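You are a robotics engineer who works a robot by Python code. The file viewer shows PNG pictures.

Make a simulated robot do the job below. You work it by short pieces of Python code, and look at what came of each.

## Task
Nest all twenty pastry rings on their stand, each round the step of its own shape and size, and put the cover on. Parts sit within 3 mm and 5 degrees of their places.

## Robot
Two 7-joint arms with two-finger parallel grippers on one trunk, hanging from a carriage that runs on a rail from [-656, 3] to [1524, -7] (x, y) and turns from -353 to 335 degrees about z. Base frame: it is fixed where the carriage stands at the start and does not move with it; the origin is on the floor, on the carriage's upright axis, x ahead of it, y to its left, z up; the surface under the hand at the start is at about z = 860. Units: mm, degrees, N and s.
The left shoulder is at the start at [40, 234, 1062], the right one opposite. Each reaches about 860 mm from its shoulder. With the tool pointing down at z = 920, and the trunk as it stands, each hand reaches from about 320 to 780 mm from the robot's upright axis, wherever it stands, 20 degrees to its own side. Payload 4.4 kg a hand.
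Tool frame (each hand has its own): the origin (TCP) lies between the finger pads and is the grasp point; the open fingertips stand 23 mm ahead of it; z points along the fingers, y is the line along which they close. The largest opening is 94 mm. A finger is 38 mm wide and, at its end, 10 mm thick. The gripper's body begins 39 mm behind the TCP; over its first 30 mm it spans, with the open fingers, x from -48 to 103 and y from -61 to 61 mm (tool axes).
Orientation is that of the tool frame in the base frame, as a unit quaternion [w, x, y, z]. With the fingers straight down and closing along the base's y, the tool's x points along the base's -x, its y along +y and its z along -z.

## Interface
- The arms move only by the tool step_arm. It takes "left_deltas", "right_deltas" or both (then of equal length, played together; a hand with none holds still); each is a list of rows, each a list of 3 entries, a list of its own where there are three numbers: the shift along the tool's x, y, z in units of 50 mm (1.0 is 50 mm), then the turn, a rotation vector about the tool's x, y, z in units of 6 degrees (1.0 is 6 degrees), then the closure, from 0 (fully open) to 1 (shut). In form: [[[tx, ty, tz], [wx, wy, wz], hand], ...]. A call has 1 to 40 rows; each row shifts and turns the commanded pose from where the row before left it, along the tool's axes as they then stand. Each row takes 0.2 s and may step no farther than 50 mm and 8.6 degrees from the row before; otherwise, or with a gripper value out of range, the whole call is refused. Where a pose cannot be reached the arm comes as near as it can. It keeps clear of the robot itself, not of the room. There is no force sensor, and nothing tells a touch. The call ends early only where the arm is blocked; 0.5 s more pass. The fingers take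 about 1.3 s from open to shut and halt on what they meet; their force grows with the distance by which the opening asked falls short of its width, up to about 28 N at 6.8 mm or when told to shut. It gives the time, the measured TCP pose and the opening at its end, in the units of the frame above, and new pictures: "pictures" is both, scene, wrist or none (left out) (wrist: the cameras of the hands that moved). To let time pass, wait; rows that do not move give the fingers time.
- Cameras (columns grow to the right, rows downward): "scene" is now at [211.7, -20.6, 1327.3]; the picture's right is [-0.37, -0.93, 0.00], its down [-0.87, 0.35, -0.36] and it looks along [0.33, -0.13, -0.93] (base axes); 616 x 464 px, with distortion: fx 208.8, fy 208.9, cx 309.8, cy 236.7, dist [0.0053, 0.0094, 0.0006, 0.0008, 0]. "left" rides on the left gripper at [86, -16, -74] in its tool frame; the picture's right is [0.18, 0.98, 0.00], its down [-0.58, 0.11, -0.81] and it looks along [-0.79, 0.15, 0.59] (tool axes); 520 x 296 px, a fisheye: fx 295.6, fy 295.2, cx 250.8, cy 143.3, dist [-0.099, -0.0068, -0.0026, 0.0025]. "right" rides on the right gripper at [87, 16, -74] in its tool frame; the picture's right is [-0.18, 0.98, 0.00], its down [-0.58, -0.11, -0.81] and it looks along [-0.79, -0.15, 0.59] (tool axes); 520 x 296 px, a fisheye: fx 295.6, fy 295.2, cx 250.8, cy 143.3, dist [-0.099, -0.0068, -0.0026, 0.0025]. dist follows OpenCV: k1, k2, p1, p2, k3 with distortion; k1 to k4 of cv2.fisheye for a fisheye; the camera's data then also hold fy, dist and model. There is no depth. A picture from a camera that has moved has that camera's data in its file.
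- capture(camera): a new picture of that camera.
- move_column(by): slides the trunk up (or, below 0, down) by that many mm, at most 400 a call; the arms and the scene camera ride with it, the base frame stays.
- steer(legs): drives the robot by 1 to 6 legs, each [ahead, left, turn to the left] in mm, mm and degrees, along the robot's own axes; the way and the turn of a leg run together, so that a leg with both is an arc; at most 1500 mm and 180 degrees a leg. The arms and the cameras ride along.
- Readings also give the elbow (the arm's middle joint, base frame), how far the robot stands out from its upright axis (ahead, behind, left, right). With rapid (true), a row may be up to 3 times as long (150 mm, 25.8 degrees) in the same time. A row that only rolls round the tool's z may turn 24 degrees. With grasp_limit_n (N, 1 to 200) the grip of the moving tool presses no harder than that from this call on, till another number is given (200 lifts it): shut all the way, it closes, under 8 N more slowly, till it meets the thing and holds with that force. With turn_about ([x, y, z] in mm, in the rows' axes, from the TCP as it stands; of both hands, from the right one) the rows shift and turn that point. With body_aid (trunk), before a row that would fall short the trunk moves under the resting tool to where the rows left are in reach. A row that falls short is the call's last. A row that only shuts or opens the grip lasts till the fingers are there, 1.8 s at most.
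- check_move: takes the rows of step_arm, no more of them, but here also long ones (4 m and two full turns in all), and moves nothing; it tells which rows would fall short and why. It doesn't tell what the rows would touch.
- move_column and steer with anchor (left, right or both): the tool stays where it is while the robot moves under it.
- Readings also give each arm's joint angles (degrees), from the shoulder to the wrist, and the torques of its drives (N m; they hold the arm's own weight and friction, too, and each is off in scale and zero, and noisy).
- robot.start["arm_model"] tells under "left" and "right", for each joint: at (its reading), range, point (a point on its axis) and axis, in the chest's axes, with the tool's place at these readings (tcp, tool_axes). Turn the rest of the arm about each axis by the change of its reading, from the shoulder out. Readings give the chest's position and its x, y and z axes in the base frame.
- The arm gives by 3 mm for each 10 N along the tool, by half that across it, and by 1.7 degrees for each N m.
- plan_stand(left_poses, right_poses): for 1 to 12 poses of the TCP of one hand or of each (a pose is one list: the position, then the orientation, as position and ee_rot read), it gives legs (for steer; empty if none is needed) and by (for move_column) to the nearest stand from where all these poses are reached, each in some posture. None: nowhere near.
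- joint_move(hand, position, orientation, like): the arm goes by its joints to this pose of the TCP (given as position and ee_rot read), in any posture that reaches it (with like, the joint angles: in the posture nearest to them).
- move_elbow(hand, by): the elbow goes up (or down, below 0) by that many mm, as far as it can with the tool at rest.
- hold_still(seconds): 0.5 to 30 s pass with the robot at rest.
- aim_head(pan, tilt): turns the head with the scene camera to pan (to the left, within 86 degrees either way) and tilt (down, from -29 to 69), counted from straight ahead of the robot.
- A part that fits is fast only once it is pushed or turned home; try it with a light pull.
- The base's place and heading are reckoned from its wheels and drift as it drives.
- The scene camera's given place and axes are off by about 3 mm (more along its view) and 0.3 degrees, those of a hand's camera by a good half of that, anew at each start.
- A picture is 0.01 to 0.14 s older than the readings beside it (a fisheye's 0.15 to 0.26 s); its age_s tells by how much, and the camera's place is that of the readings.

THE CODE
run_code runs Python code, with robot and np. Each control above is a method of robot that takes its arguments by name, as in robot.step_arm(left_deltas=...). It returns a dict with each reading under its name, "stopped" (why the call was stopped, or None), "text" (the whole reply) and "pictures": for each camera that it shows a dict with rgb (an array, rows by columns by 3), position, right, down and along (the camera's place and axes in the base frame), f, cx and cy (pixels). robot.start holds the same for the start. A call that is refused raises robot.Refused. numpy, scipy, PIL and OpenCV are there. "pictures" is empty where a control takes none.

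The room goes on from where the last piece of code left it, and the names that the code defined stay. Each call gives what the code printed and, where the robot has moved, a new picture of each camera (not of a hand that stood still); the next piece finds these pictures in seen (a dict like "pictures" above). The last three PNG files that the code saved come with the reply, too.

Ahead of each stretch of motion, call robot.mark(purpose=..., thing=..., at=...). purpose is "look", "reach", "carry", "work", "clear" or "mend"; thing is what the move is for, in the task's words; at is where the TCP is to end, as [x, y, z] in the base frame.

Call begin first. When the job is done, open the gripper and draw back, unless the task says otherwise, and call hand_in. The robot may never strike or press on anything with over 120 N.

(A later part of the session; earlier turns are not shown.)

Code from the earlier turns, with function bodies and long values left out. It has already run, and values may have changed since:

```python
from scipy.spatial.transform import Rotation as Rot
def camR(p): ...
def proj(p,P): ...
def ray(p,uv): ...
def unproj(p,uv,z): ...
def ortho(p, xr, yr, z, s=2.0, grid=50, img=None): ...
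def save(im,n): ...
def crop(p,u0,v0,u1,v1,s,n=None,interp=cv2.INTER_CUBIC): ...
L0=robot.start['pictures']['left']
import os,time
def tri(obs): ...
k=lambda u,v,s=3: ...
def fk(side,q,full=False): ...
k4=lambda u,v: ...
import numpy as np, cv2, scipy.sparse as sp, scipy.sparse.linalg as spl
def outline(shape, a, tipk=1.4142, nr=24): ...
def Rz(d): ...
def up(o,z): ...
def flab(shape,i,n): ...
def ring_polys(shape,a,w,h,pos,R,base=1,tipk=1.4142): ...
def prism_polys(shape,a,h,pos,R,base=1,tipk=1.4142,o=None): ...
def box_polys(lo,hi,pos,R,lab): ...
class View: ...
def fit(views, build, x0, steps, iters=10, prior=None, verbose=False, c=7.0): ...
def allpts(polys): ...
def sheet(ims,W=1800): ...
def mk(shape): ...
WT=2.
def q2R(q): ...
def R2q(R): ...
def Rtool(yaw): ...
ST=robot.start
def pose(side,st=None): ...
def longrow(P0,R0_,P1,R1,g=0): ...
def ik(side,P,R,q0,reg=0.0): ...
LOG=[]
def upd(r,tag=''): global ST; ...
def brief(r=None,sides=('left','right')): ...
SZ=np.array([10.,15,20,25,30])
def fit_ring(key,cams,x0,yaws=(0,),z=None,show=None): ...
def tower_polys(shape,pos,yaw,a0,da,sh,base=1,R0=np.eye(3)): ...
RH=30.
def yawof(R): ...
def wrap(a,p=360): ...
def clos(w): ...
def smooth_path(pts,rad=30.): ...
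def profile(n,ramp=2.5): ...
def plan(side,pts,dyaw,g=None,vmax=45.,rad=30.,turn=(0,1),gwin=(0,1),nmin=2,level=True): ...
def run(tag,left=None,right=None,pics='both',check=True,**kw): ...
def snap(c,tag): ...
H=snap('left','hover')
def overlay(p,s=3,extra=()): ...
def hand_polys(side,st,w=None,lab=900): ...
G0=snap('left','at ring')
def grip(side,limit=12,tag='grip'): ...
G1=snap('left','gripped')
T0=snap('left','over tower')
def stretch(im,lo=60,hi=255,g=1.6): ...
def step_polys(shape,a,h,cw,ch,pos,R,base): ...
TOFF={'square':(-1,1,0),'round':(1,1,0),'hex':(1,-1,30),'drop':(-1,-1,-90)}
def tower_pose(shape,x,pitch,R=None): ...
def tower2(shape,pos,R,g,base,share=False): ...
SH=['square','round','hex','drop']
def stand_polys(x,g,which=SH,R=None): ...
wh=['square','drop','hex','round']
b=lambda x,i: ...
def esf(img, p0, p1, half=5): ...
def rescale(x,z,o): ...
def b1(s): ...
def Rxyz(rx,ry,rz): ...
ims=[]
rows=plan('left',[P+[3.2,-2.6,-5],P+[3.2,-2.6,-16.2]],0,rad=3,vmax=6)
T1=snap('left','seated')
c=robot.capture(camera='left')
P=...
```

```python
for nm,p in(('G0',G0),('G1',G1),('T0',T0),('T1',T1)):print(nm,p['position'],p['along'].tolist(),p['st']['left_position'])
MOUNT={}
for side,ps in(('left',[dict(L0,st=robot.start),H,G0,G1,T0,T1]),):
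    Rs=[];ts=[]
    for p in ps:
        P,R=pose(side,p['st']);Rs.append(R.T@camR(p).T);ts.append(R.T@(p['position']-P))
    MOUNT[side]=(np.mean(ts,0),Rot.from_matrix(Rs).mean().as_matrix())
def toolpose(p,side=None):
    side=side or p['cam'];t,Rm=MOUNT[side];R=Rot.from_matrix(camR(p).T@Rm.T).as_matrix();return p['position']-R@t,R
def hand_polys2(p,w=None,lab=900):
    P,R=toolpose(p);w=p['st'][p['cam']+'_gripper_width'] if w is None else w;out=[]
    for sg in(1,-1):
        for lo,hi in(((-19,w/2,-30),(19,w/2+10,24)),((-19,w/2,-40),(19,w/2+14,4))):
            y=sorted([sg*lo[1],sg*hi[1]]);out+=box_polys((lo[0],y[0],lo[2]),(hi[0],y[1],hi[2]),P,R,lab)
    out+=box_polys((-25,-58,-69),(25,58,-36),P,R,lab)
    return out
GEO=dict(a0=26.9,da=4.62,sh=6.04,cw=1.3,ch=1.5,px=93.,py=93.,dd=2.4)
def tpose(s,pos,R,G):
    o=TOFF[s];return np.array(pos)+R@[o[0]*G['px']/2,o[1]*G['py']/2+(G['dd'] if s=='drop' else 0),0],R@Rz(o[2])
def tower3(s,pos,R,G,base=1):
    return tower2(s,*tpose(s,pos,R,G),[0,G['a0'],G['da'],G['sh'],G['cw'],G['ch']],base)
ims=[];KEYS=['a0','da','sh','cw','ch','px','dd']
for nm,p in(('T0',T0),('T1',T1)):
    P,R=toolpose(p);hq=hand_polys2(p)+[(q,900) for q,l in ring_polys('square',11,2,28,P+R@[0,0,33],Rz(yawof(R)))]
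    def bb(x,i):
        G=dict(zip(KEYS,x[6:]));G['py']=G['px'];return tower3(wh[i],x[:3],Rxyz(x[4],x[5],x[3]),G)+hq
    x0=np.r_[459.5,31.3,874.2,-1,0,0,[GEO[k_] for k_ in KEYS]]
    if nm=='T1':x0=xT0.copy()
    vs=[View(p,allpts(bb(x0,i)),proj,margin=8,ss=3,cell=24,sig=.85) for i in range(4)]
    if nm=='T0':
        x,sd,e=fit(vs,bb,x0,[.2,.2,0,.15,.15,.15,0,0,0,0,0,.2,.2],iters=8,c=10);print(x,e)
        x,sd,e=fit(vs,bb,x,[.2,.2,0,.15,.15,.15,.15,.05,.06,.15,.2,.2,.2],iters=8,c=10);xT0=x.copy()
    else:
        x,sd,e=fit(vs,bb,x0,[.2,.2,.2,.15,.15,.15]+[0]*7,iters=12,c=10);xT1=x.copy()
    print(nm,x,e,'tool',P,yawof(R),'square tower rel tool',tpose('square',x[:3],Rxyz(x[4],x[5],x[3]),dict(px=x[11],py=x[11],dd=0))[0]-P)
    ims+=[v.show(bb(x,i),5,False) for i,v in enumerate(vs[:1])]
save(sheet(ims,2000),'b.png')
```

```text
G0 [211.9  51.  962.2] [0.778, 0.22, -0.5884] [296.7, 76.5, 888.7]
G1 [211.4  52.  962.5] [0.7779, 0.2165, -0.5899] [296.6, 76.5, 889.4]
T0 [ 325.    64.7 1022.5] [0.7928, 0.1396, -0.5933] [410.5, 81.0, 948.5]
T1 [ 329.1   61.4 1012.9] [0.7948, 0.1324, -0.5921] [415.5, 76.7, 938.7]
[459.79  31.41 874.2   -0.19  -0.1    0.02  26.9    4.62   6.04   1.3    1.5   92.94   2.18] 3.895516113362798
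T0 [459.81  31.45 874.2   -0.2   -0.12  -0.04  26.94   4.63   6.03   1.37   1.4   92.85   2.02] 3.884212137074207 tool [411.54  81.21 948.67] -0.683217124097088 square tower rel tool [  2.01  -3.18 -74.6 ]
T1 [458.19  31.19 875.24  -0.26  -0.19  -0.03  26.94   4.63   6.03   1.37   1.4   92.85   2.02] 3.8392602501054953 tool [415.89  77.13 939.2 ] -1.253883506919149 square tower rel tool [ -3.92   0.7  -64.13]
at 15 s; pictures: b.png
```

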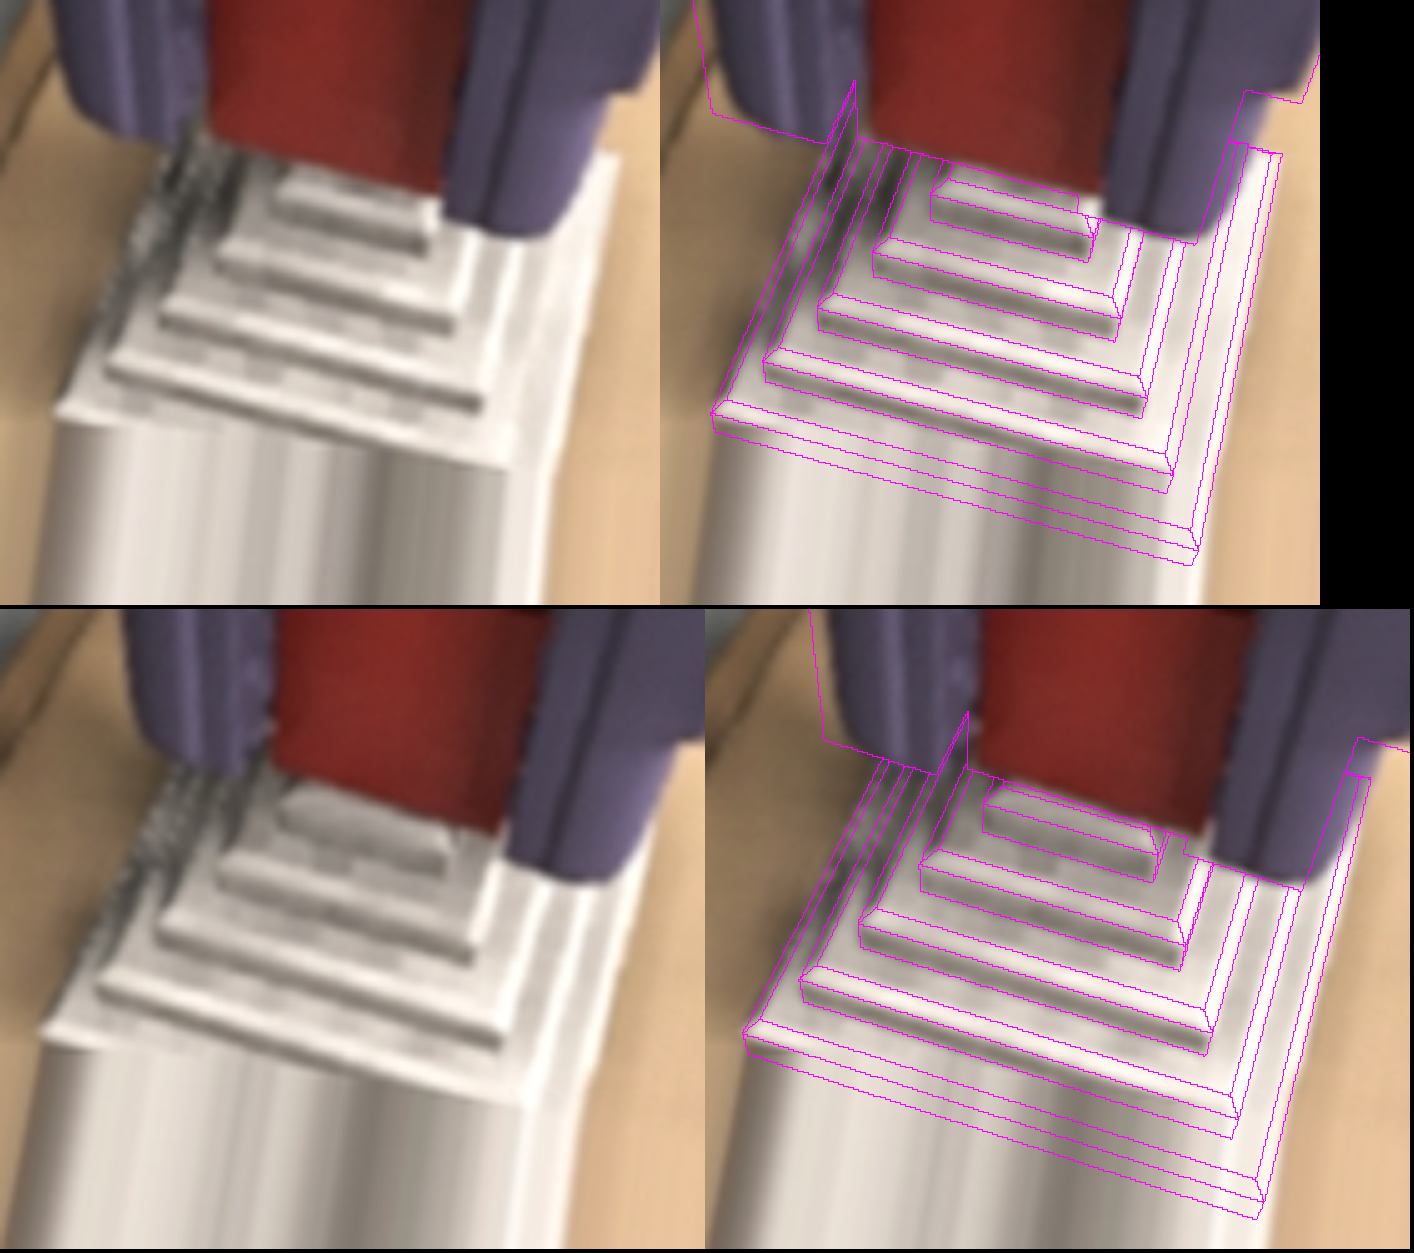

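```python
def nudge(side,pts,dyaw=0,**kw):
    P,R=pose(side);return plan(side,[P+np.array(p,float) for p in pts],dyaw,**kw)
robot.mark(purpose='mend',thing='red square ring',at=[413,78,941])
run('ease up',left=nudge('left',[[0,0,6],[-2.2,0,8.5]],rad=2,vmax=5));brief(sides=['left']);print(ST['left_joint torques'])
T2=snap('left','eased')
GEO.update(dict(zip(KEYS,xT0[6:])));GEO['py']=GEO['px']
def fit_stand(p,x0,hq,which=SH,iters=10,tilt=True):
    bb=lambda x,i:tower3(which[i],x[:3],Rxyz(x[4],x[5],x[3]),GEO)+hq
    vs=[View(p,allpts(bb(x0,i)),proj,margin=8,ss=3,cell=24,sig=.85) for i in range(len(which))]
    x,sd,e=fit(vs,bb,x0,[.2,.2,.2,.15,.15*tilt,.15*tilt],iters=iters,c=10);return x,e,vs,bb
p=T2;P,R=toolpose(p);hq=hand_polys2(p)+[(q,900) for q,l in ring_polys('square',11,2,28,P+R@[0,0,33],Rz(yawof(R)))]
x,e,vs,bb=fit_stand(p,np.r_[459,31.3,874.7,-.2,-.15,0],hq)
print(x,e,'tool',P,yawof(R),'rel',tpose('square',x[:3],Rxyz(x[4],x[5],x[3]),GEO)[0]-P)
save(vs[0].show(bb(x,0),7,False),'b.png')
```

```text
t 16.6 base [-185.8, 3.9, -0.1] chest [-185.2, 1.9, 1213.1] out [651.0, 94.0, 401.0, 488.0]
left [413.1, 76.3, 942.4] yaw -1.3 tilt [-0.11  0.12] w 21.6 elbow [214.3, 331.6, 1149.8] q [80.5, 19.2, -92.5, 76.0, 82.7, -82.5, 56.2]
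[20.61, -1.41, 10.55, 0.33, -0.06, -0.15, -0.03]
[457.48  30.19 876.36  -0.31  -0.24   0.16] 3.6855763793649965 tool [411.87  76.39 942.05] -1.2276073381767163 rel [ -0.57   0.47 -65.75]
at 17 s; pictures: scene, left, b.png
```

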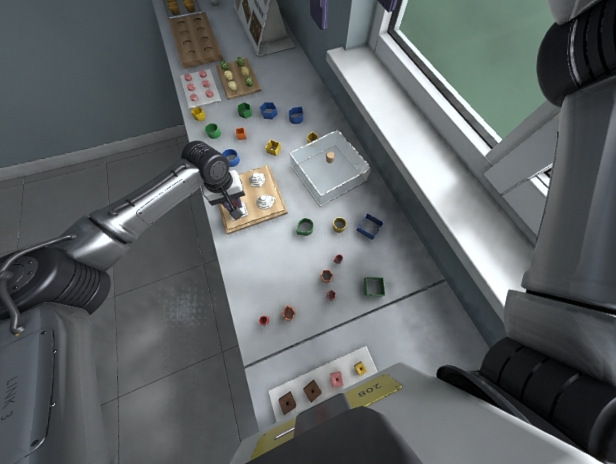

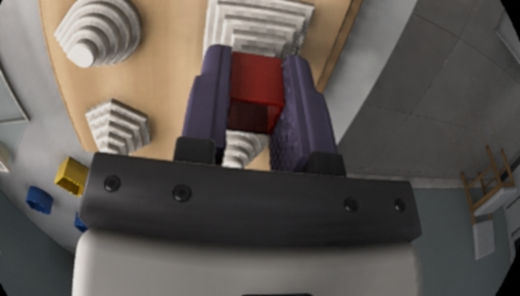

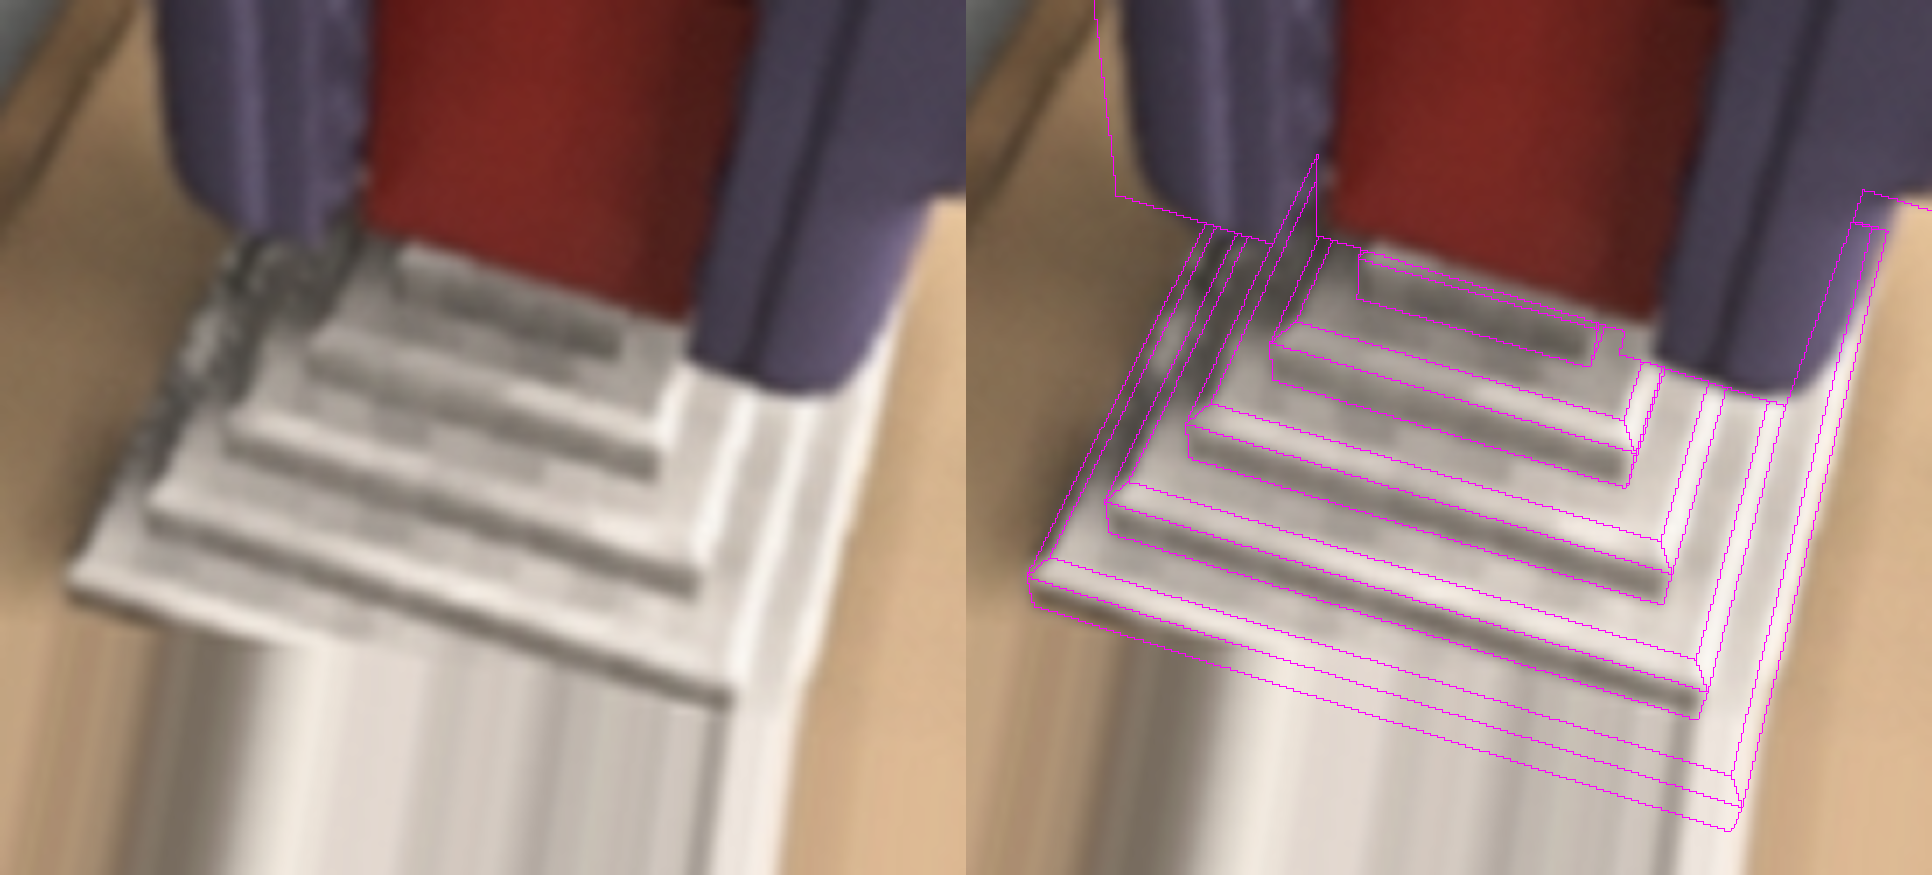

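```python
robot.mark(purpose='carry',thing='red square ring',at=[412,77.5,934])
run('lower',left=nudge('left',[[-1.2,0.9,-.5],[-1.2,0.9,-7.8]],0.4,rad=1,vmax=3.5));brief(sides=['left']);print(ST['left_joint torques'])
T3=snap('left','lowered')
p=T3;P,R=toolpose(p);hq=hand_polys2(p)+[(q,900) for q,l in ring_polys('square',11,2,28,P+R@[0,0,33],Rz(yawof(R)))]
x,e,vs,bb=fit_stand(p,np.r_[458.3,31,875,-.2,-.15,0],hq)
print(x,e,'tool',P,yawof(R),'rel',tpose('square',x[:3],Rxyz(x[4],x[5],x[3]),GEO)[0]-P)
save(vs[0].show(bb(x,0),7,False),'b.png')
```

```text
t 17.5 base [-185.8, 3.9, -0.1] chest [-185.3, 1.9, 1213.2] out [650.0, 94.0, 401.0, 488.0]
left [411.2, 77.2, 934.3] yaw -0.8 tilt [-0.11  0.23] w 21.6 elbow [212.6, 330.1, 1145.9] q [79.8, 19.3, -92.7, 76.0, 82.2, -82.0, 56.7]
[19.13, -1.3, 9.79, 0.43, -0.29, 0.39, -0.1]
[457.79  29.51 873.24  -0.17  -0.34   2.09] 5.262792380692436 tool [411.06  77.08 933.89] -0.6721774123874399 rel [  0.47  -1.   -59.24]
at 18 s; pictures: scene, left
```

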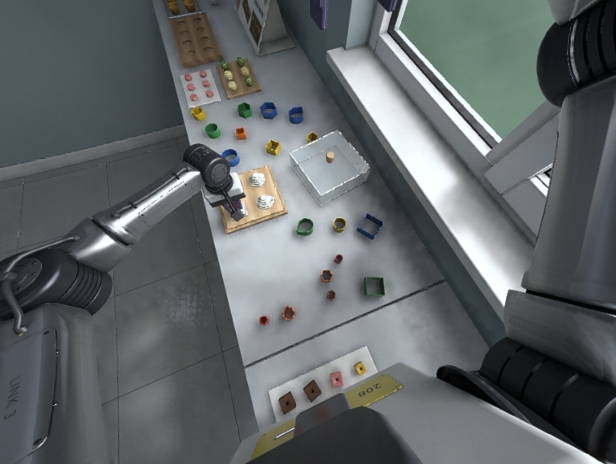

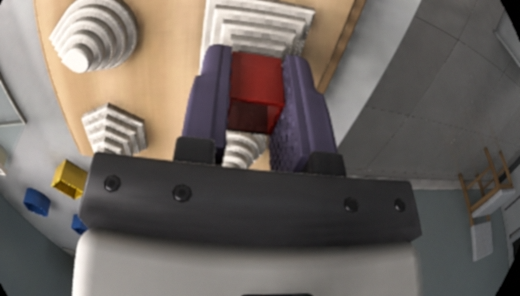

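```python
NIM=[0]
def out(im):
    NIM[0]+=1;save(im,'p%03d.png'%NIM[0])
def flat(polys,lab=1): return [(q,lab if l<800 else l) for q,l in polys]
def fit_stand(p,x0,hq,which=SH,iters=8,tilt=True):
    bb=lambda x,i:tower3(which[i],x[:3],Rxyz(x[4],x[5],x[3]),GEO)+hq
    vs=[View(p,allpts(bb(x0,i)),proj,margin=9,ss=2,cell=60,sig=1.3,wy=.12) for i in range(len(which))]
    x,sd,e=fit(vs,lambda x,i:flat(bb(x,i)),x0,[.4,.4,.4,.3,0,0],iters=8,c=20);print('sil',x)
    vs=[View(p,allpts(bb(x,i)),proj,margin=8,ss=3,cell=24,sig=.85) for i in range(len(which))]
    x,sd,e=fit(vs,bb,x,[.2,.2,.2,.15,.15*tilt,.15*tilt],iters=iters,c=10);return x,e,vs,bb
x,e,vs,bb=fit_stand(p,np.r_[458.3,31,875,-.2,-.15,0],hq)
print(x,e,'tool',P,yawof(R),'rel',tpose('square',x[:3],Rxyz(x[4],x[5],x[3]),GEO)[0]-P)
out(vs[0].show(bb(x,0),7,False));out(crop(T3,150,0,350,150,7))
```

```text
sil [457.39  29.8  873.06  -0.49  -0.15   0.  ]
[456.92  30.12 873.17  -0.27  -0.33   0.08] 3.853970754058807 tool [411.06  77.08 933.89] -0.6721774123874399 rel [ -0.34  -0.32 -60.92]
at 18 s; pictures: p002.png
```

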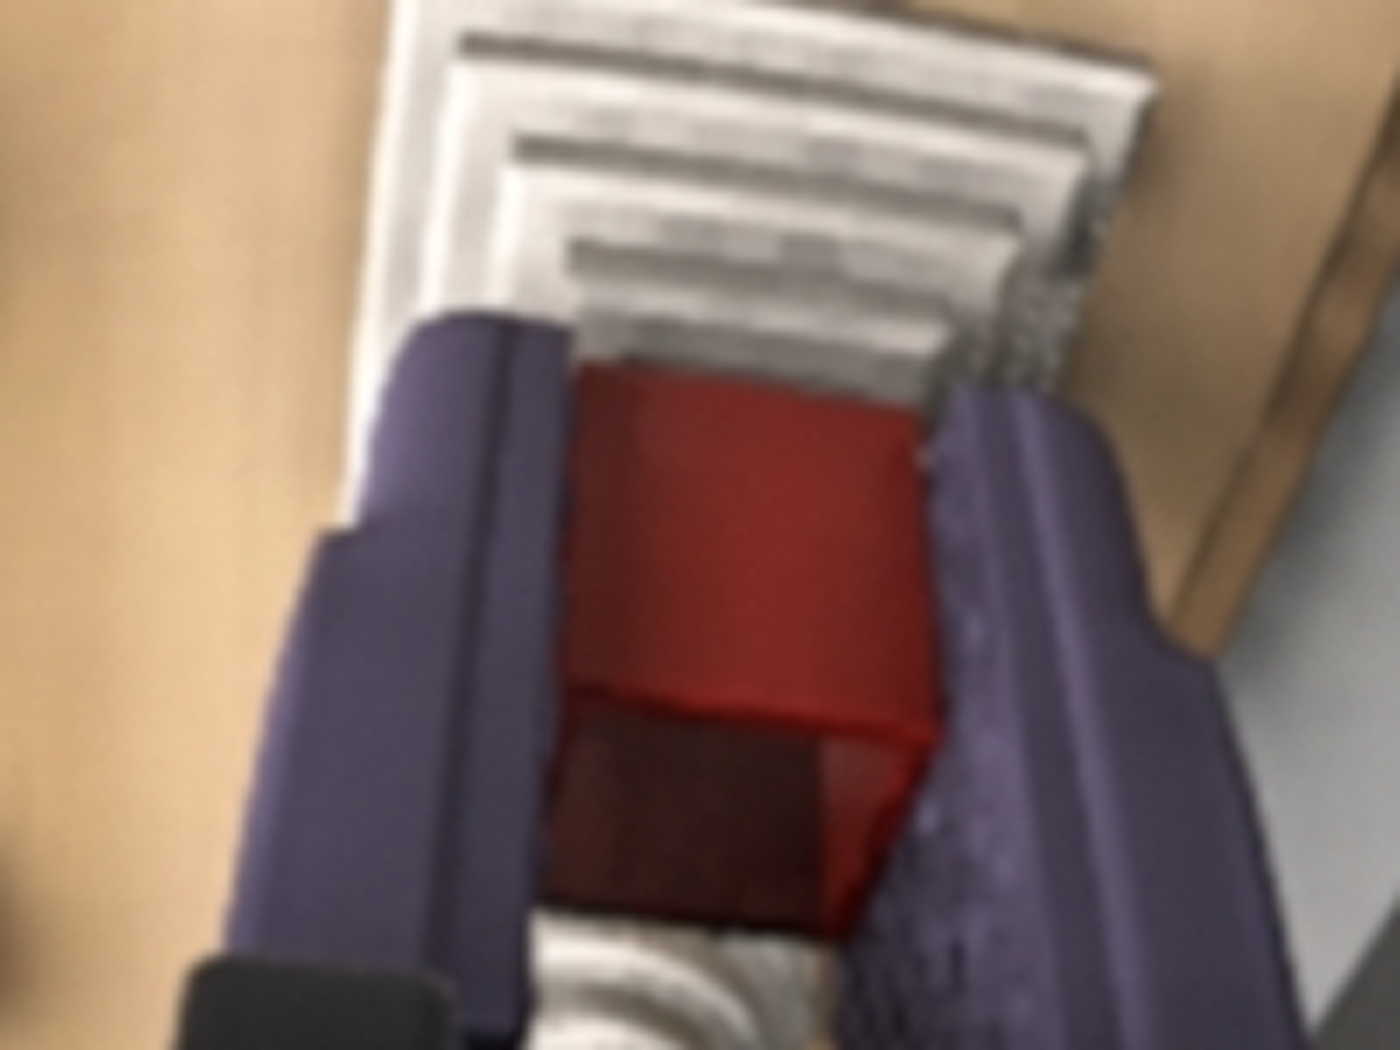

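```python
T4=snap('left','fresh');print(T3['age_s'],T4['age_s'],T3['position'],T4['position'])
p=T4;P,R=toolpose(p)
x,e,vs,bb=fit_stand(p,np.r_[458.3,31,875,-.2,-.15,0],hq)
print(x,e,'tool',P,yawof(R),'rel',tpose('square',x[:3],Rxyz(x[4],x[5],x[3]),GEO)[0]-P)
out(np.hstack([crop(T3,190,0,330,150,6),crop(T4,190,0,330,150,6)]))
```

```text
0.18 0.18 [ 324.6   60.5 1007.8] [ 324.6   60.5 1007.8]
sil [457.41  29.8  873.07  -0.5   -0.15   0.  ]
[456.92  30.12 873.18  -0.27  -0.33   0.08] 3.62192582354186 tool [411.06  77.08 933.89] -0.6721774123874399 rel [ -0.35  -0.32 -60.92]
at 18 s; pictures: p003.png
```

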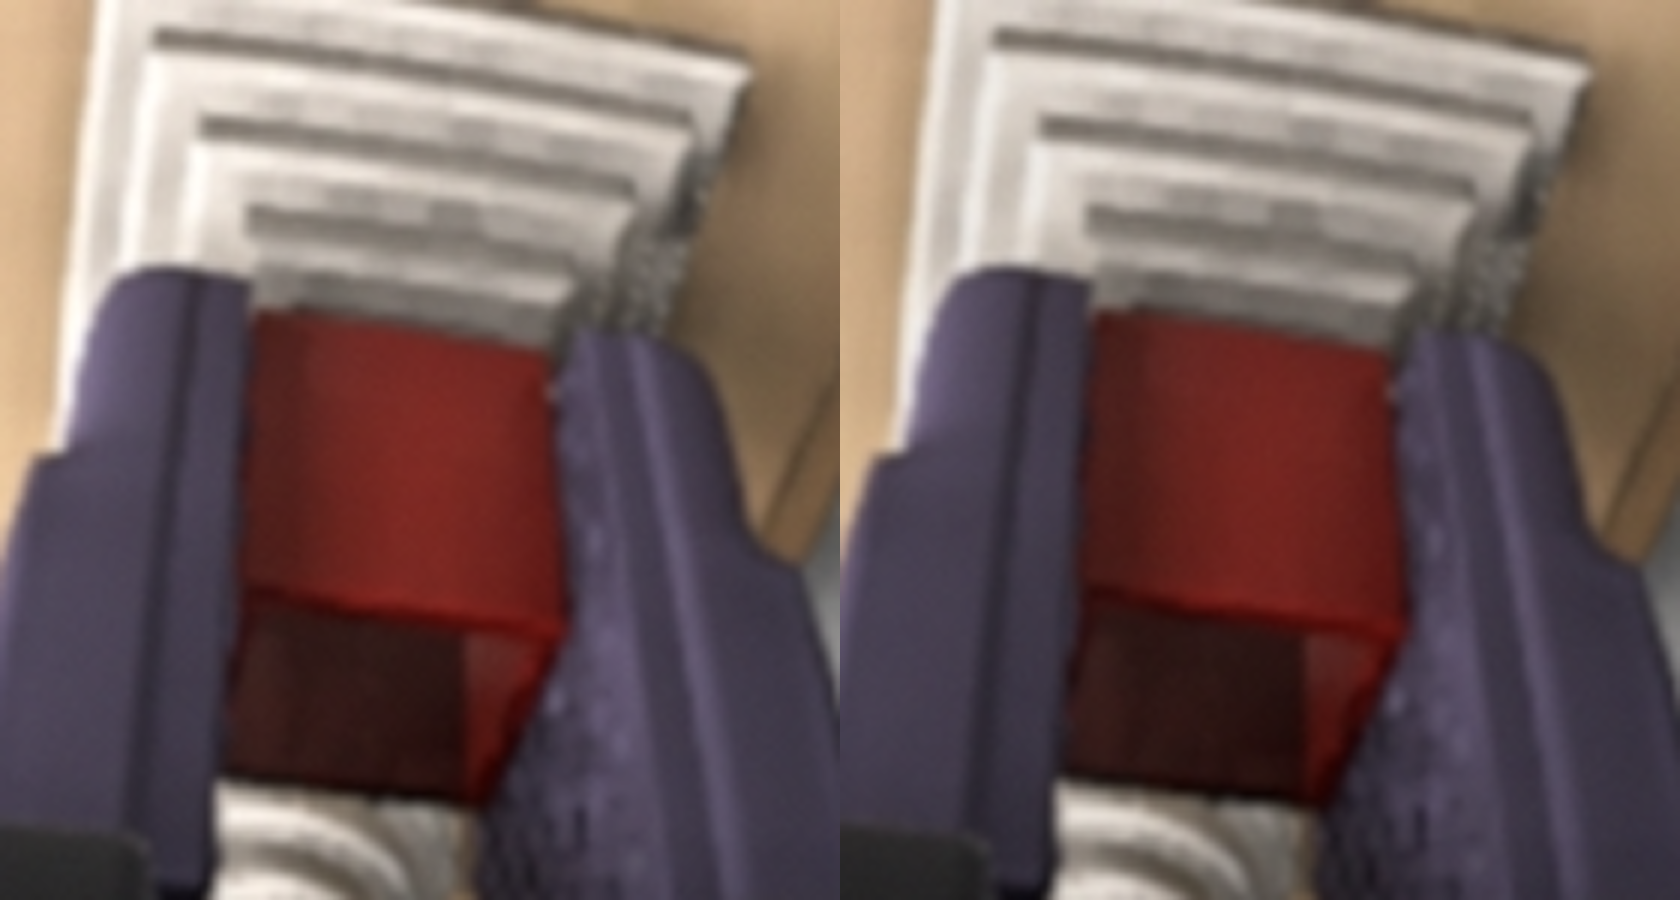

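```python
upd(robot.hold_still(seconds=0.5),'hold');brief(sides=['left'])
T4=snap('left','fresh');print(T4['age_s'],T4['position'])
p=T4;P,R=toolpose(p);hq=hand_polys2(p)+[(q,900) for q,l in ring_polys('square',11,2,28,P+R@[0,0,33],Rz(yawof(R)))]
x,e,vs,bb=fit_stand(p,np.r_[458.3,31,875,-.2,-.15,0],hq)
print(x,e,'tool',P,yawof(R),'rel',tpose('square',x[:3],Rxyz(x[4],x[5],x[3]),GEO)[0]-P)
out(np.hstack([crop(T3,190,0,330,150,6),crop(T4,190,0,330,150,6)]))
```

```text
t 18.0 base [-185.8, 3.9, -0.1] chest [-185.3, 2.0, 1213.2] out [650.0, 94.0, 402.0, 488.0]
left [411.2, 77.2, 934.3] yaw -0.8 tilt [-0.11  0.23] w 21.6 elbow [212.6, 330.1, 1145.9] q [79.8, 19.3, -92.7, 76.0, 82.1, -82.0, 56.7]
0.189 [ 324.6   60.5 1007.8]
sil [457.58  30.12 875.23  -0.5   -0.15   0.  ]
[457.11  30.41 875.27  -0.33  -0.4    0.13] 3.4341754961242774 tool [411.07  77.07 933.91] -0.6648058331841826 rel [ -0.12   0.04 -58.86]
at 18 s; pictures: scene, p004.png
```

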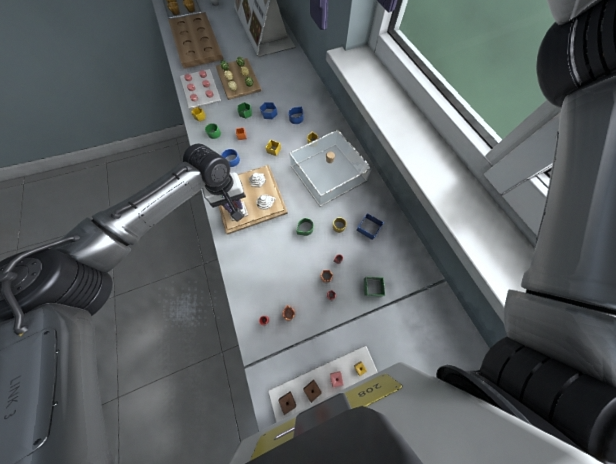

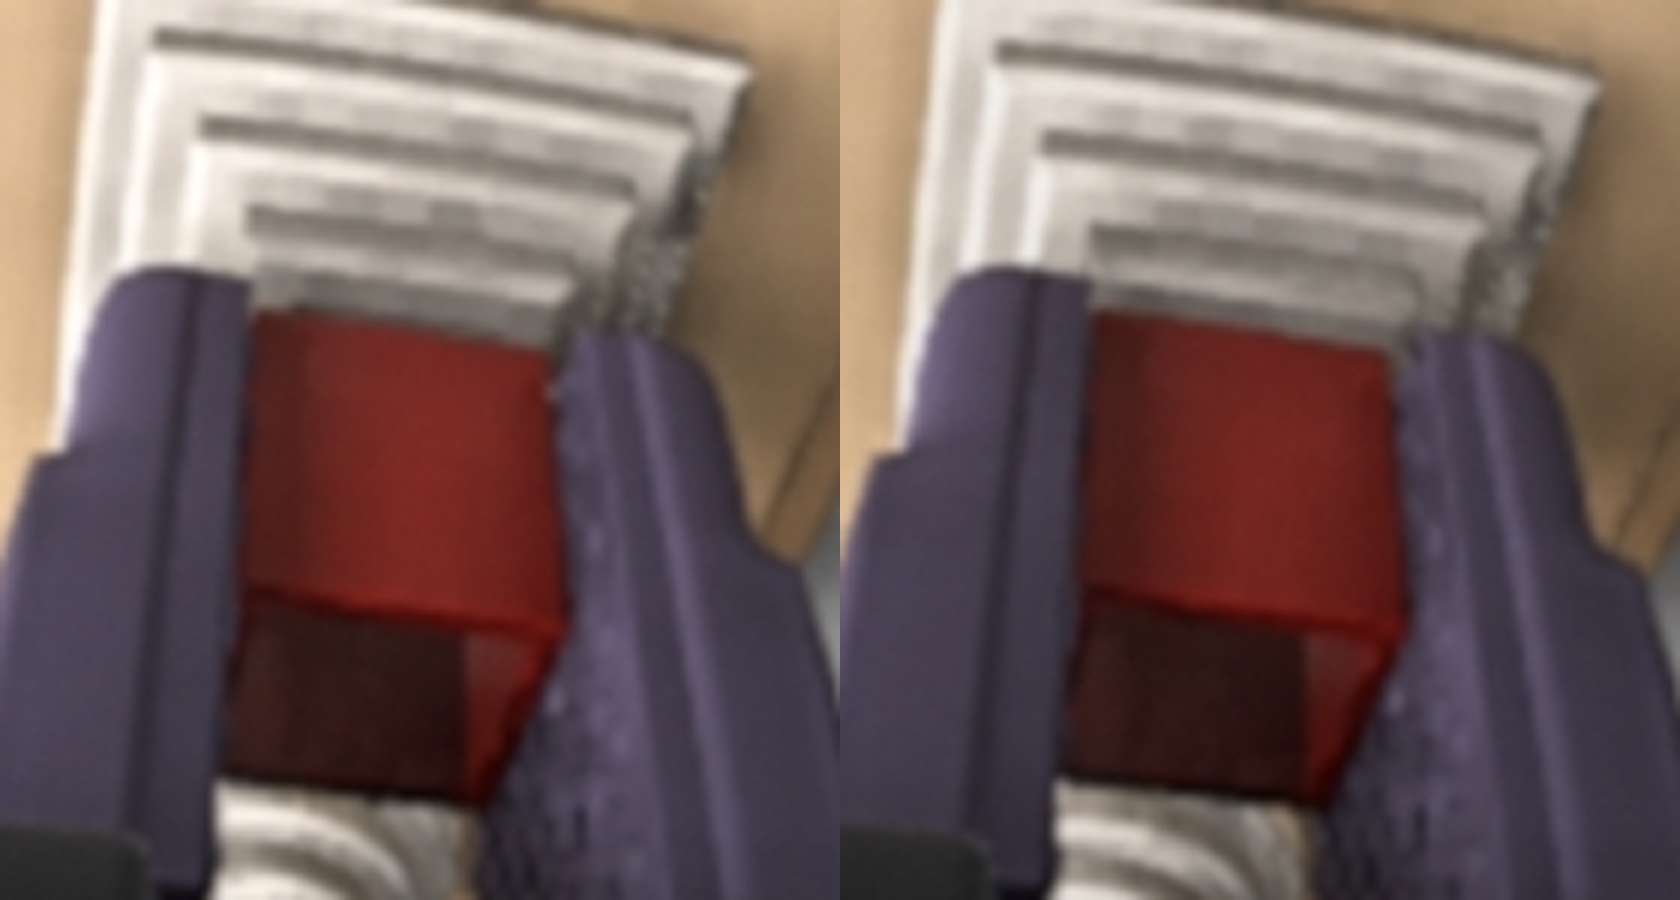

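```python
def still(g,n=3): return [[[0,0,0],[0,0,0],g]]*n
robot.mark(purpose='clear',thing='red square ring',at=[411,77,934])
run('release',left=still(clos(36),1),check=False);brief(sides=['left'])
T5=snap('left','released')
def fit_ring_cam(p,key,x0,ctx,free=(1,1,0,1),size=None,sil=True,iters=10,tilt=False):
    shape,k_=key;a,h=size or (SZ[k_],RH)
    bb=lambda x,i:ring_polys(shape,x[6],WT,x[7],np.array(x[:3]),Rxyz(x[4],x[5],x[3]))+ctx
    x=np.r_[x0[:4],0,0,a,h] if len(x0)<8 else np.array(x0,float);f=np.r_[free,np.zeros(8-len(free))].astype(float)
    if shape=='round':f[3]=0
    st=np.array([.15,.15,.2,8/a,.4,.4,.1,.2])*f
    if sil:
        v=View(p,allpts(bb(x,0)),proj,margin=14,ss=2,cell=40,sig=1.3,wy=.15);s0=st*2.5;s0[4:]=0
        x,sd,e=fit([v],lambda x,i:flat(bb(x,i)),x,s0,iters=12,c=20)
    v=View(p,allpts(bb(x,0)),proj,margin=8,ss=3,cell=16,sig=.92)
    x,sd,e=fit([v],bb,x,st,iters=iters);return x,e,v,bb
p=T5;P,R=toolpose(p);WT=1.8;hq=hand_polys2(p)
xs_,e,vs,bb=fit_stand(p,np.r_[457.2,30.4,875.3,-.3,-.3,0],hq+[(q,900) for q,l in ring_polys('square',11,2,28,P+R@[0,0,34.5],Rz(yawof(R)))])
tp,tR=tpose('square',xs_[:3],Rxyz(xs_[4],xs_[5],xs_[3]),GEO);print(xs_,e,tp,tp-P)
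x,e,v,bb=fit_ring_cam(p,('square',0),np.r_[tp+[0,0,4*GEO['sh']],xs_[3],xs_[4],xs_[5],10.9,27.5],hq,free=(1,1,0,1,0,0,1,1));print(x,e,x[:3]-tp)
out(v.show(bb(x,0),6));out(crop(T5,150,0,350,150,6))
```

```text
t 18.8 base [-185.7, 3.9, -0.1] chest [-185.2, 1.8, 1213.1] out [650.0, 94.0, 401.0, 488.0]
left [412.4, 77.2, 933.9] yaw -0.7 tilt [-0.23  0.23] w 36.0 elbow [214.6, 330.2, 1144.9] q [79.8, 19.3, -92.7, 75.8, 82.1, -82.0, 56.6]
sil [456.98  30.07 875.11  -0.68  -0.3    0.  ]
[456.6   30.4  875.29  -0.47  -0.14   0.15] 3.6696769368392994 [410.55  77.21 875.29] [ -0.72  -0.11 -57.6 ]
[410.67  76.55 899.4   -0.96  -0.14   0.15  10.97  27.66] 3.27272133147645 [ 0.12 -0.66 24.1 ]
at 19 s; pictures: scene, left, p005.png, p006.png
```

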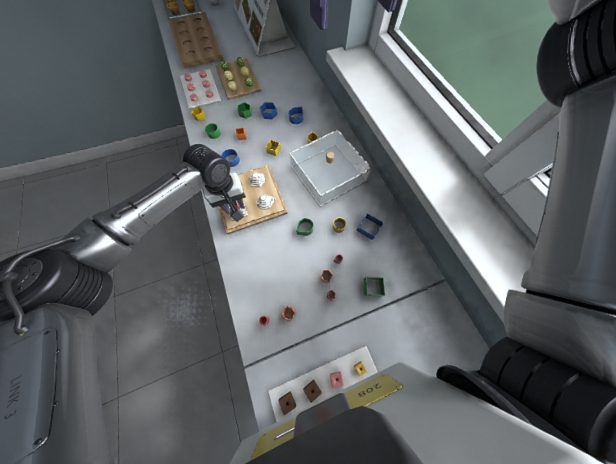

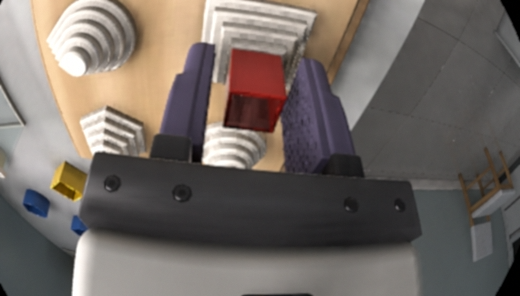

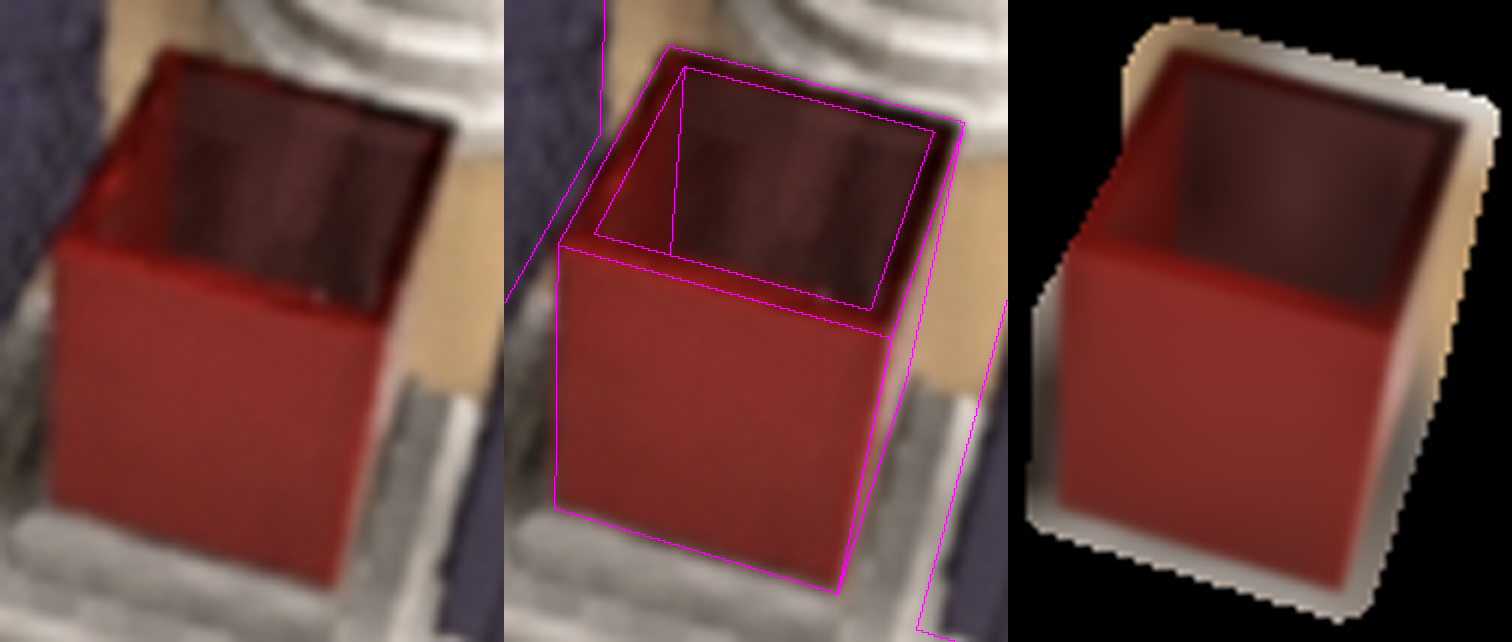

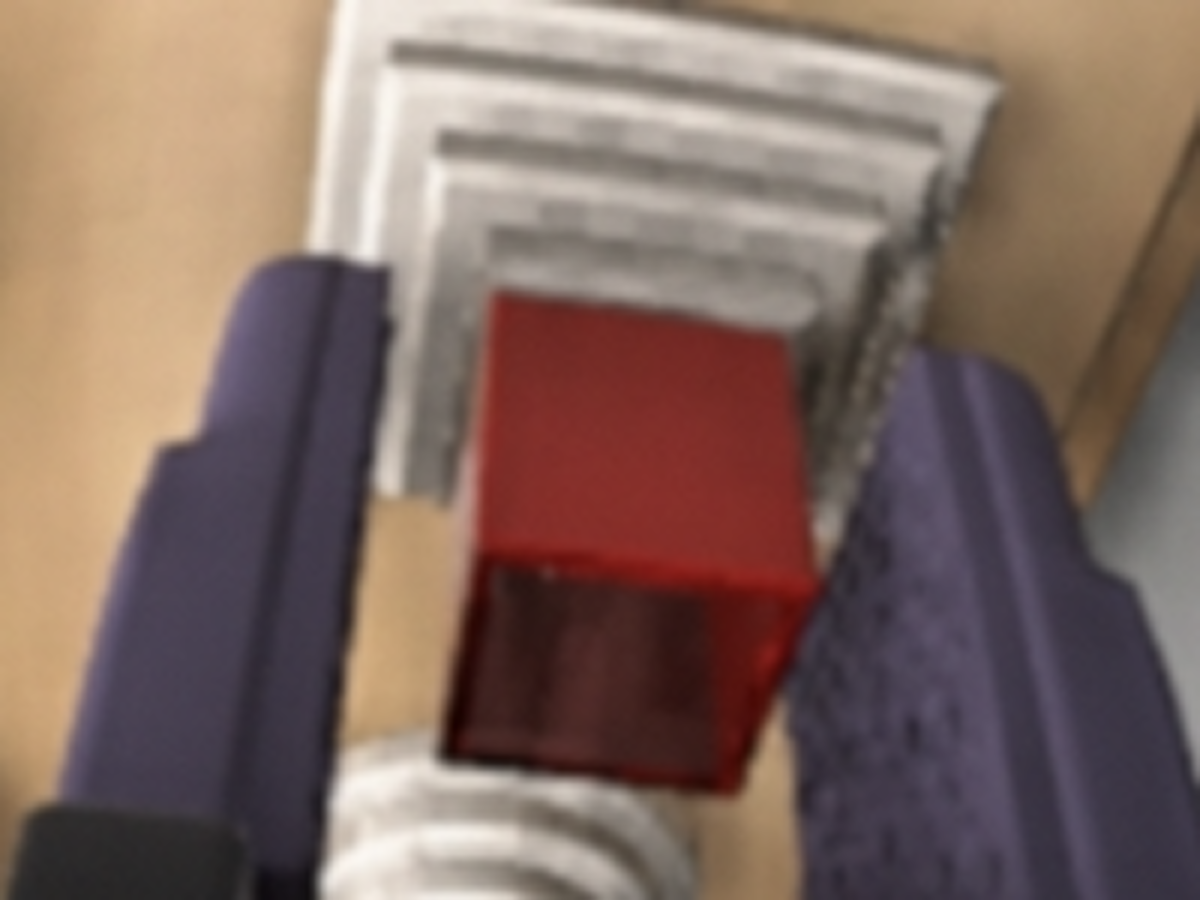

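```python
SZ=10.97+4.63*np.arange(5);RH=27.7;WT=1.8
GEO.update(B1=103.,B2=95.,t1=12.,t2=6.)
def boxl(lo,hi,pos,R,base):
    P=box_polys(lo,hi,pos,R,0);return [(q,base+(0 if i<2 else i-1)) for i,(q,l) in enumerate(P) if i!=1]
def board_polys(pos,R,G,c=None,rad=70,base=700):
    P=[]
    for B,z0,z1,bs in((G['B1'],-G['t1']-G['t2'],-G['t2'],base),(G['B2'],-G['t2'],0,base+8)):
        lo=np.array([-B,-B,z0]);hi=np.array([B,B,z1])
        if c is not None: lo[:2]=np.maximum(lo[:2],c-rad);hi[:2]=np.minimum(hi[:2],c+rad)
        P+=boxl(lo,hi,np.array(pos),R,bs)
    return P
def occl(polys,lab=900): return [(q,lab) for q,l in polys]
PLACED={s:[] for s in SH}   # entries: (k, dx, dy, dyaw)
def placed_polys(s,pos,R,G,base=100):
    tp,tR=tpose(s,pos,R,G);P=[]
    for k_,dx,dy,da in PLACED[s]:
        P+=ring_polys(s,SZ[k_],WT,RH,tp+R@[dx,dy,(4-k_)*G['sh']],tR@Rz(da),base+14*k_)
    return P
def tower_hull(s,pos,R,G):
    tp,tR=tpose(s,pos,R,G);P=[]
    for j in(0,2,4):
        k_=4-j;has=any(e[0]>=k_-1 for e in PLACED[s])
        P+=prism_polys(s,SZ[k_]+1,(j+2)*G['sh']+(RH-6 if has else 0),tp,tR,o=outline(s,SZ[k_]+1,nr=10))
    return occl(P)
def hand_hidden(p,X,hq_mask):
    uv=proj(p,X);h,w=p['rgb'].shape[:2]
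    ok=(uv[:,0]>3)&(uv[:,0]<w-4)&(uv[:,1]>3)&(uv[:,1]<h-4);u=np.clip(uv.astype(int),0,[w-1,h-1]);return ~ok|hq_mask[u[:,1],u[:,0]]
def polymask(p,polys,dil=2):
    m=np.zeros(p['rgb'].shape[:2],np.uint8)
    for q,l in polys:
        e=np.vstack([np.linspace(q[i-1],q[i],8) for i in range(len(q))]);uv=proj(p,e)
        if uv.min()<-5000:continue
        cv2.fillPoly(m,[np.round(uv*8).astype(np.int32)],1,shift=3)
    return cv2.dilate(m,np.ones((2*dil+1,)*2,np.uint8))>0
def hand_mask(p,held=(),dil=2):
    m=polymask(p,hand_polys2(p)[:24]+list(held),dil).astype(np.uint8)
    pts=np.array([[94,150],[250,164],[412,178],[440,296],[60,296]])
    if p['cam']=='right':pts=np.array([[90,188],[260,177],[420,160],[450,296],[70,296]])
    cv2.fillPoly(m,[pts],1);m[215:]=1
    v,u=np.mgrid[:296,:520];m[np.hypot(u-250.8,v-143.3)>268]=1
    return m>0
def stand_views(p,x0,mask,G=None,towers=True,board=True,**kw):
    G=G or GEO;pos,R=x0[:3],Rxyz(x0[4],x0[5],x0[3]);items=[]
    if towers:
        for s in SH:
            X=allpts(tower3(s,pos,R,G)+placed_polys(s,pos,R,G));vis=~hand_hidden(p,X,mask)
            if vis.mean()>.08:items.append((s,X))
    if board:
        for sx,sy in[(a,b_) for a in(-1,-.33,.33,1) for b_ in(-1,-.33,.33,1) if max(abs(a),abs(b_))==1]:
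            c=np.array([sx,sy])*88.;c=np.where(np.abs(c)>80,np.sign(c)*92,c*1.05);hx=np.where(np.abs(c)>80,[17 if abs(sy)<1 else 27,17 if abs(sx)<1 else 27],32)
            X=np.array([[c[0]+a*hx[0],c[1]+b_*hx[1],-6] for a in np.linspace(-1,1,5) for b_ in np.linspace(-1,1,5)]);X[:,:2]=np.clip(X[:,:2],-108,108);X=X@R.T+pos
            if (~hand_hidden(p,X,mask)).mean()>.3:items.append((c,X))
    return items,[View(p,X,proj,maskimg=mask,**dict(kw,margin=kw.get('margin',8) if isinstance(it,str) else 2)) for it,X in items]
def stand_item(it,x,G):
    pos,R=x[:3],Rxyz(x[4],x[5],x[3])
    if isinstance(it,str): return tower3(it,pos,R,G)+placed_polys(it,pos,R,G)
    return board_polys(pos,R,G,it)
def others_mask(p,x0,G=None):
    G=G or GEO;pos,R=x0[:3],Rxyz(x0[4],x0[5],x0[3]);return polymask(p,sum([tower_hull(s,pos,R,G) for s in SH],[]),3)
# board dimensions, with the stand pose held from the tower fit
p=T5;P,R=toolpose(p);PLACED['square']=[(0,0.1,-0.6,-.4)]
m=hand_mask(p)|others_mask(p,xs_)
items,vs=stand_views(p,xs_,m,towers=False,ss=3,cell=24,sig=.8,wy=.4);print([i[0] for i in items])
def bb(x,i):
    G=dict(GEO,B1=x[0],B2=x[1],t1=x[2],t2=x[3]);xx=xs_.copy();xx[:2]+=x[4:6];return stand_item(items[i][0],xx,G)
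x,sd,e=fit(vs,bb,[103,95,12,6,0,0],[.3,.3,.3,.3,.3,.3],iters=15,prior=[3,3,2,1,.3,.3]);print(x,sd,e)
out(sheet([v.show(bb(x,i),4,False) for i,v in enumerate(vs)],1900))
```

```text
[array([-30.49, -92.  ]), array([-30.49,  92.  ]), array([ 30.49, -92.  ]), array([ 92., -92.])]
[99.54 93.98 12.    2.82 -0.05  1.07] [0.2  0.08 2.   0.27 0.28 0.06] 2.3256487293970727
at 19 s; pictures: p007.png
```

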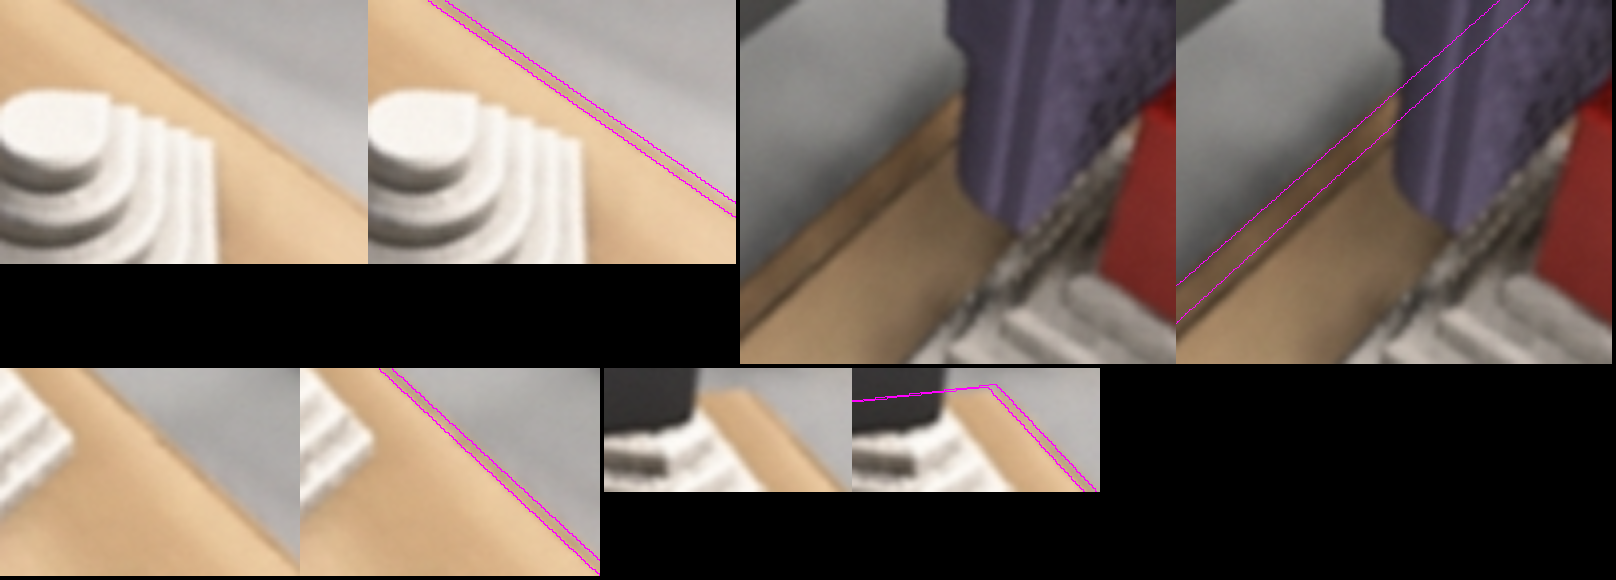

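```python
GEO.update(bx=0.,by=0.)
def stand_item(it,x,G):
    pos,R=x[:3],Rxyz(x[4],x[5],x[3])
    if isinstance(it,str): return tower3(it,pos,R,G)+placed_polys(it,pos,R,G)
    return board_polys(pos+R@[G['bx'],G['by'],0],R,G,it)
def fit_multi(groups,x0,steps,prior=None,iters=8,c=8,verbose=False):
    # groups: list of (view, build(x), indices that matter)
    x=np.array(x0,float);steps=np.array(steps,float);xp=x.copy();n=len(x)
    for it in range(iters):
        H=np.zeros((n,n));g=np.zeros(n);E=0;N=0
        for v,bd,idx in groups:
            idx=[k_ for k_ in idx if steps[k_]];L=v.raster(bd(x));v.setup(L)
            if v.use.sum()<40: continue
            r=v.colours(L);w=1/(1+(r**2).sum(1)/(2*c)**2);r=v.colours(L,w);w=1/(1+(r**2).sum(1)/(2*c)**2);J=[]
            for k_ in idx:
                d=np.zeros(n);d[k_]=steps[k_];j=(v.synth(v.raster(bd(x+d)))-v.synth(v.raster(bd(x-d))))/2;J.append(j-v.A@v.lu.solve(v.Aw.T@j))
            J=np.array(J);Jw=(J*w[None,:,None]).reshape(len(idx),-1);H[np.ix_(idx,idx)]+=Jw@J.reshape(len(idx),-1).T;g[idx]+=Jw@r.ravel();E+=(w*(r**2).sum(1)).sum();N+=len(r)
        s2=E/N/3*40;H/=s2;g/=s2
        if prior is not None:
            pr=(steps/np.array(prior,float))**2;H+=np.diag(pr);g-=pr*(x-xp)/np.where(steps,steps,1)
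        H+=1e-3*np.eye(n);d=np.linalg.solve(H,g);m=np.abs(d).max()
        if m>.5:d*=1.3;m*=1.3
        if m>4:d*=4/m
        x+=d*steps
        if verbose:print(x,(E/N)**.5)
        if m<.15:break
    return x,np.sqrt(np.diag(np.linalg.inv(H)))*steps,(E/N)**.5
GK=['B1','B2','t1','t2','bx','by'];groups=[];x0=[102,94,12,6,0,.5];steps=[.3]*6;prior=[3,3,3,3,1,1]
GEO.update(dict(zip(GK,x0)));sv=PLACED['square'];PLACED['square']=[]
for j,(p,xi) in enumerate(((T4,[457.1,30.4,875.3,-.35,-.2,.1]),(H,[457.5,30.4,873.5,-.35,0,0]),(G1,[457.5,30.4,874.5,-.35,0,0]))):
    xi=np.array(xi);P,R=toolpose(p);held=ring_polys('square',11.5,2,29,P+R@[0,0,35],Rz(yawof(R))) if p is not H else []
    o=len(x0);x0+=list(xi);steps+=[.25,.25,.25,.15,.12,.12];prior+=[2,2,2,.4,.2,.2]
    for tw in(0,1):
        m=hand_mask(p,held)|(others_mask(p,xi) if not tw else False)
        items,vs=stand_views(p,xi,m,towers=tw,board=not tw,ss=3,cell=24,sig=.85,wy=.5)
        for (it,X),v in zip(items,vs):groups.append((v,lambda x,it=it,o=o:stand_item(it,x[o:o+6],dict(GEO,**dict(zip(GK,x[:6])))),list(range(o,o+6))+([] if tw else list(range(6)))))
t=time.time();x,sd,e=fit_multi(groups,x0,steps,prior,iters=12);print(x[:6],sd[:6],e,time.time()-t);print(x[6:].reshape(-1,6));xb=x
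out(sheet([v.show(bd(x),3,False) for v,bd,i in groups],1900)[:1900]);PLACED['square']=sv
```

```text
[101.85  92.7   10.95   5.28  -3.22  -0.16] [0.06 0.06 0.11 0.04 0.09 0.06] 2.964034623506642 31.53788447380066
[[457.11  30.48 875.29  -0.28  -0.31   0.13]
 [456.21  29.73 876.26  -0.5   -0.13  -0.02]
 [458.95  29.84 875.78  -1.19  -0.42  -1.03]]
at 19 s; pictures: p008.png
```

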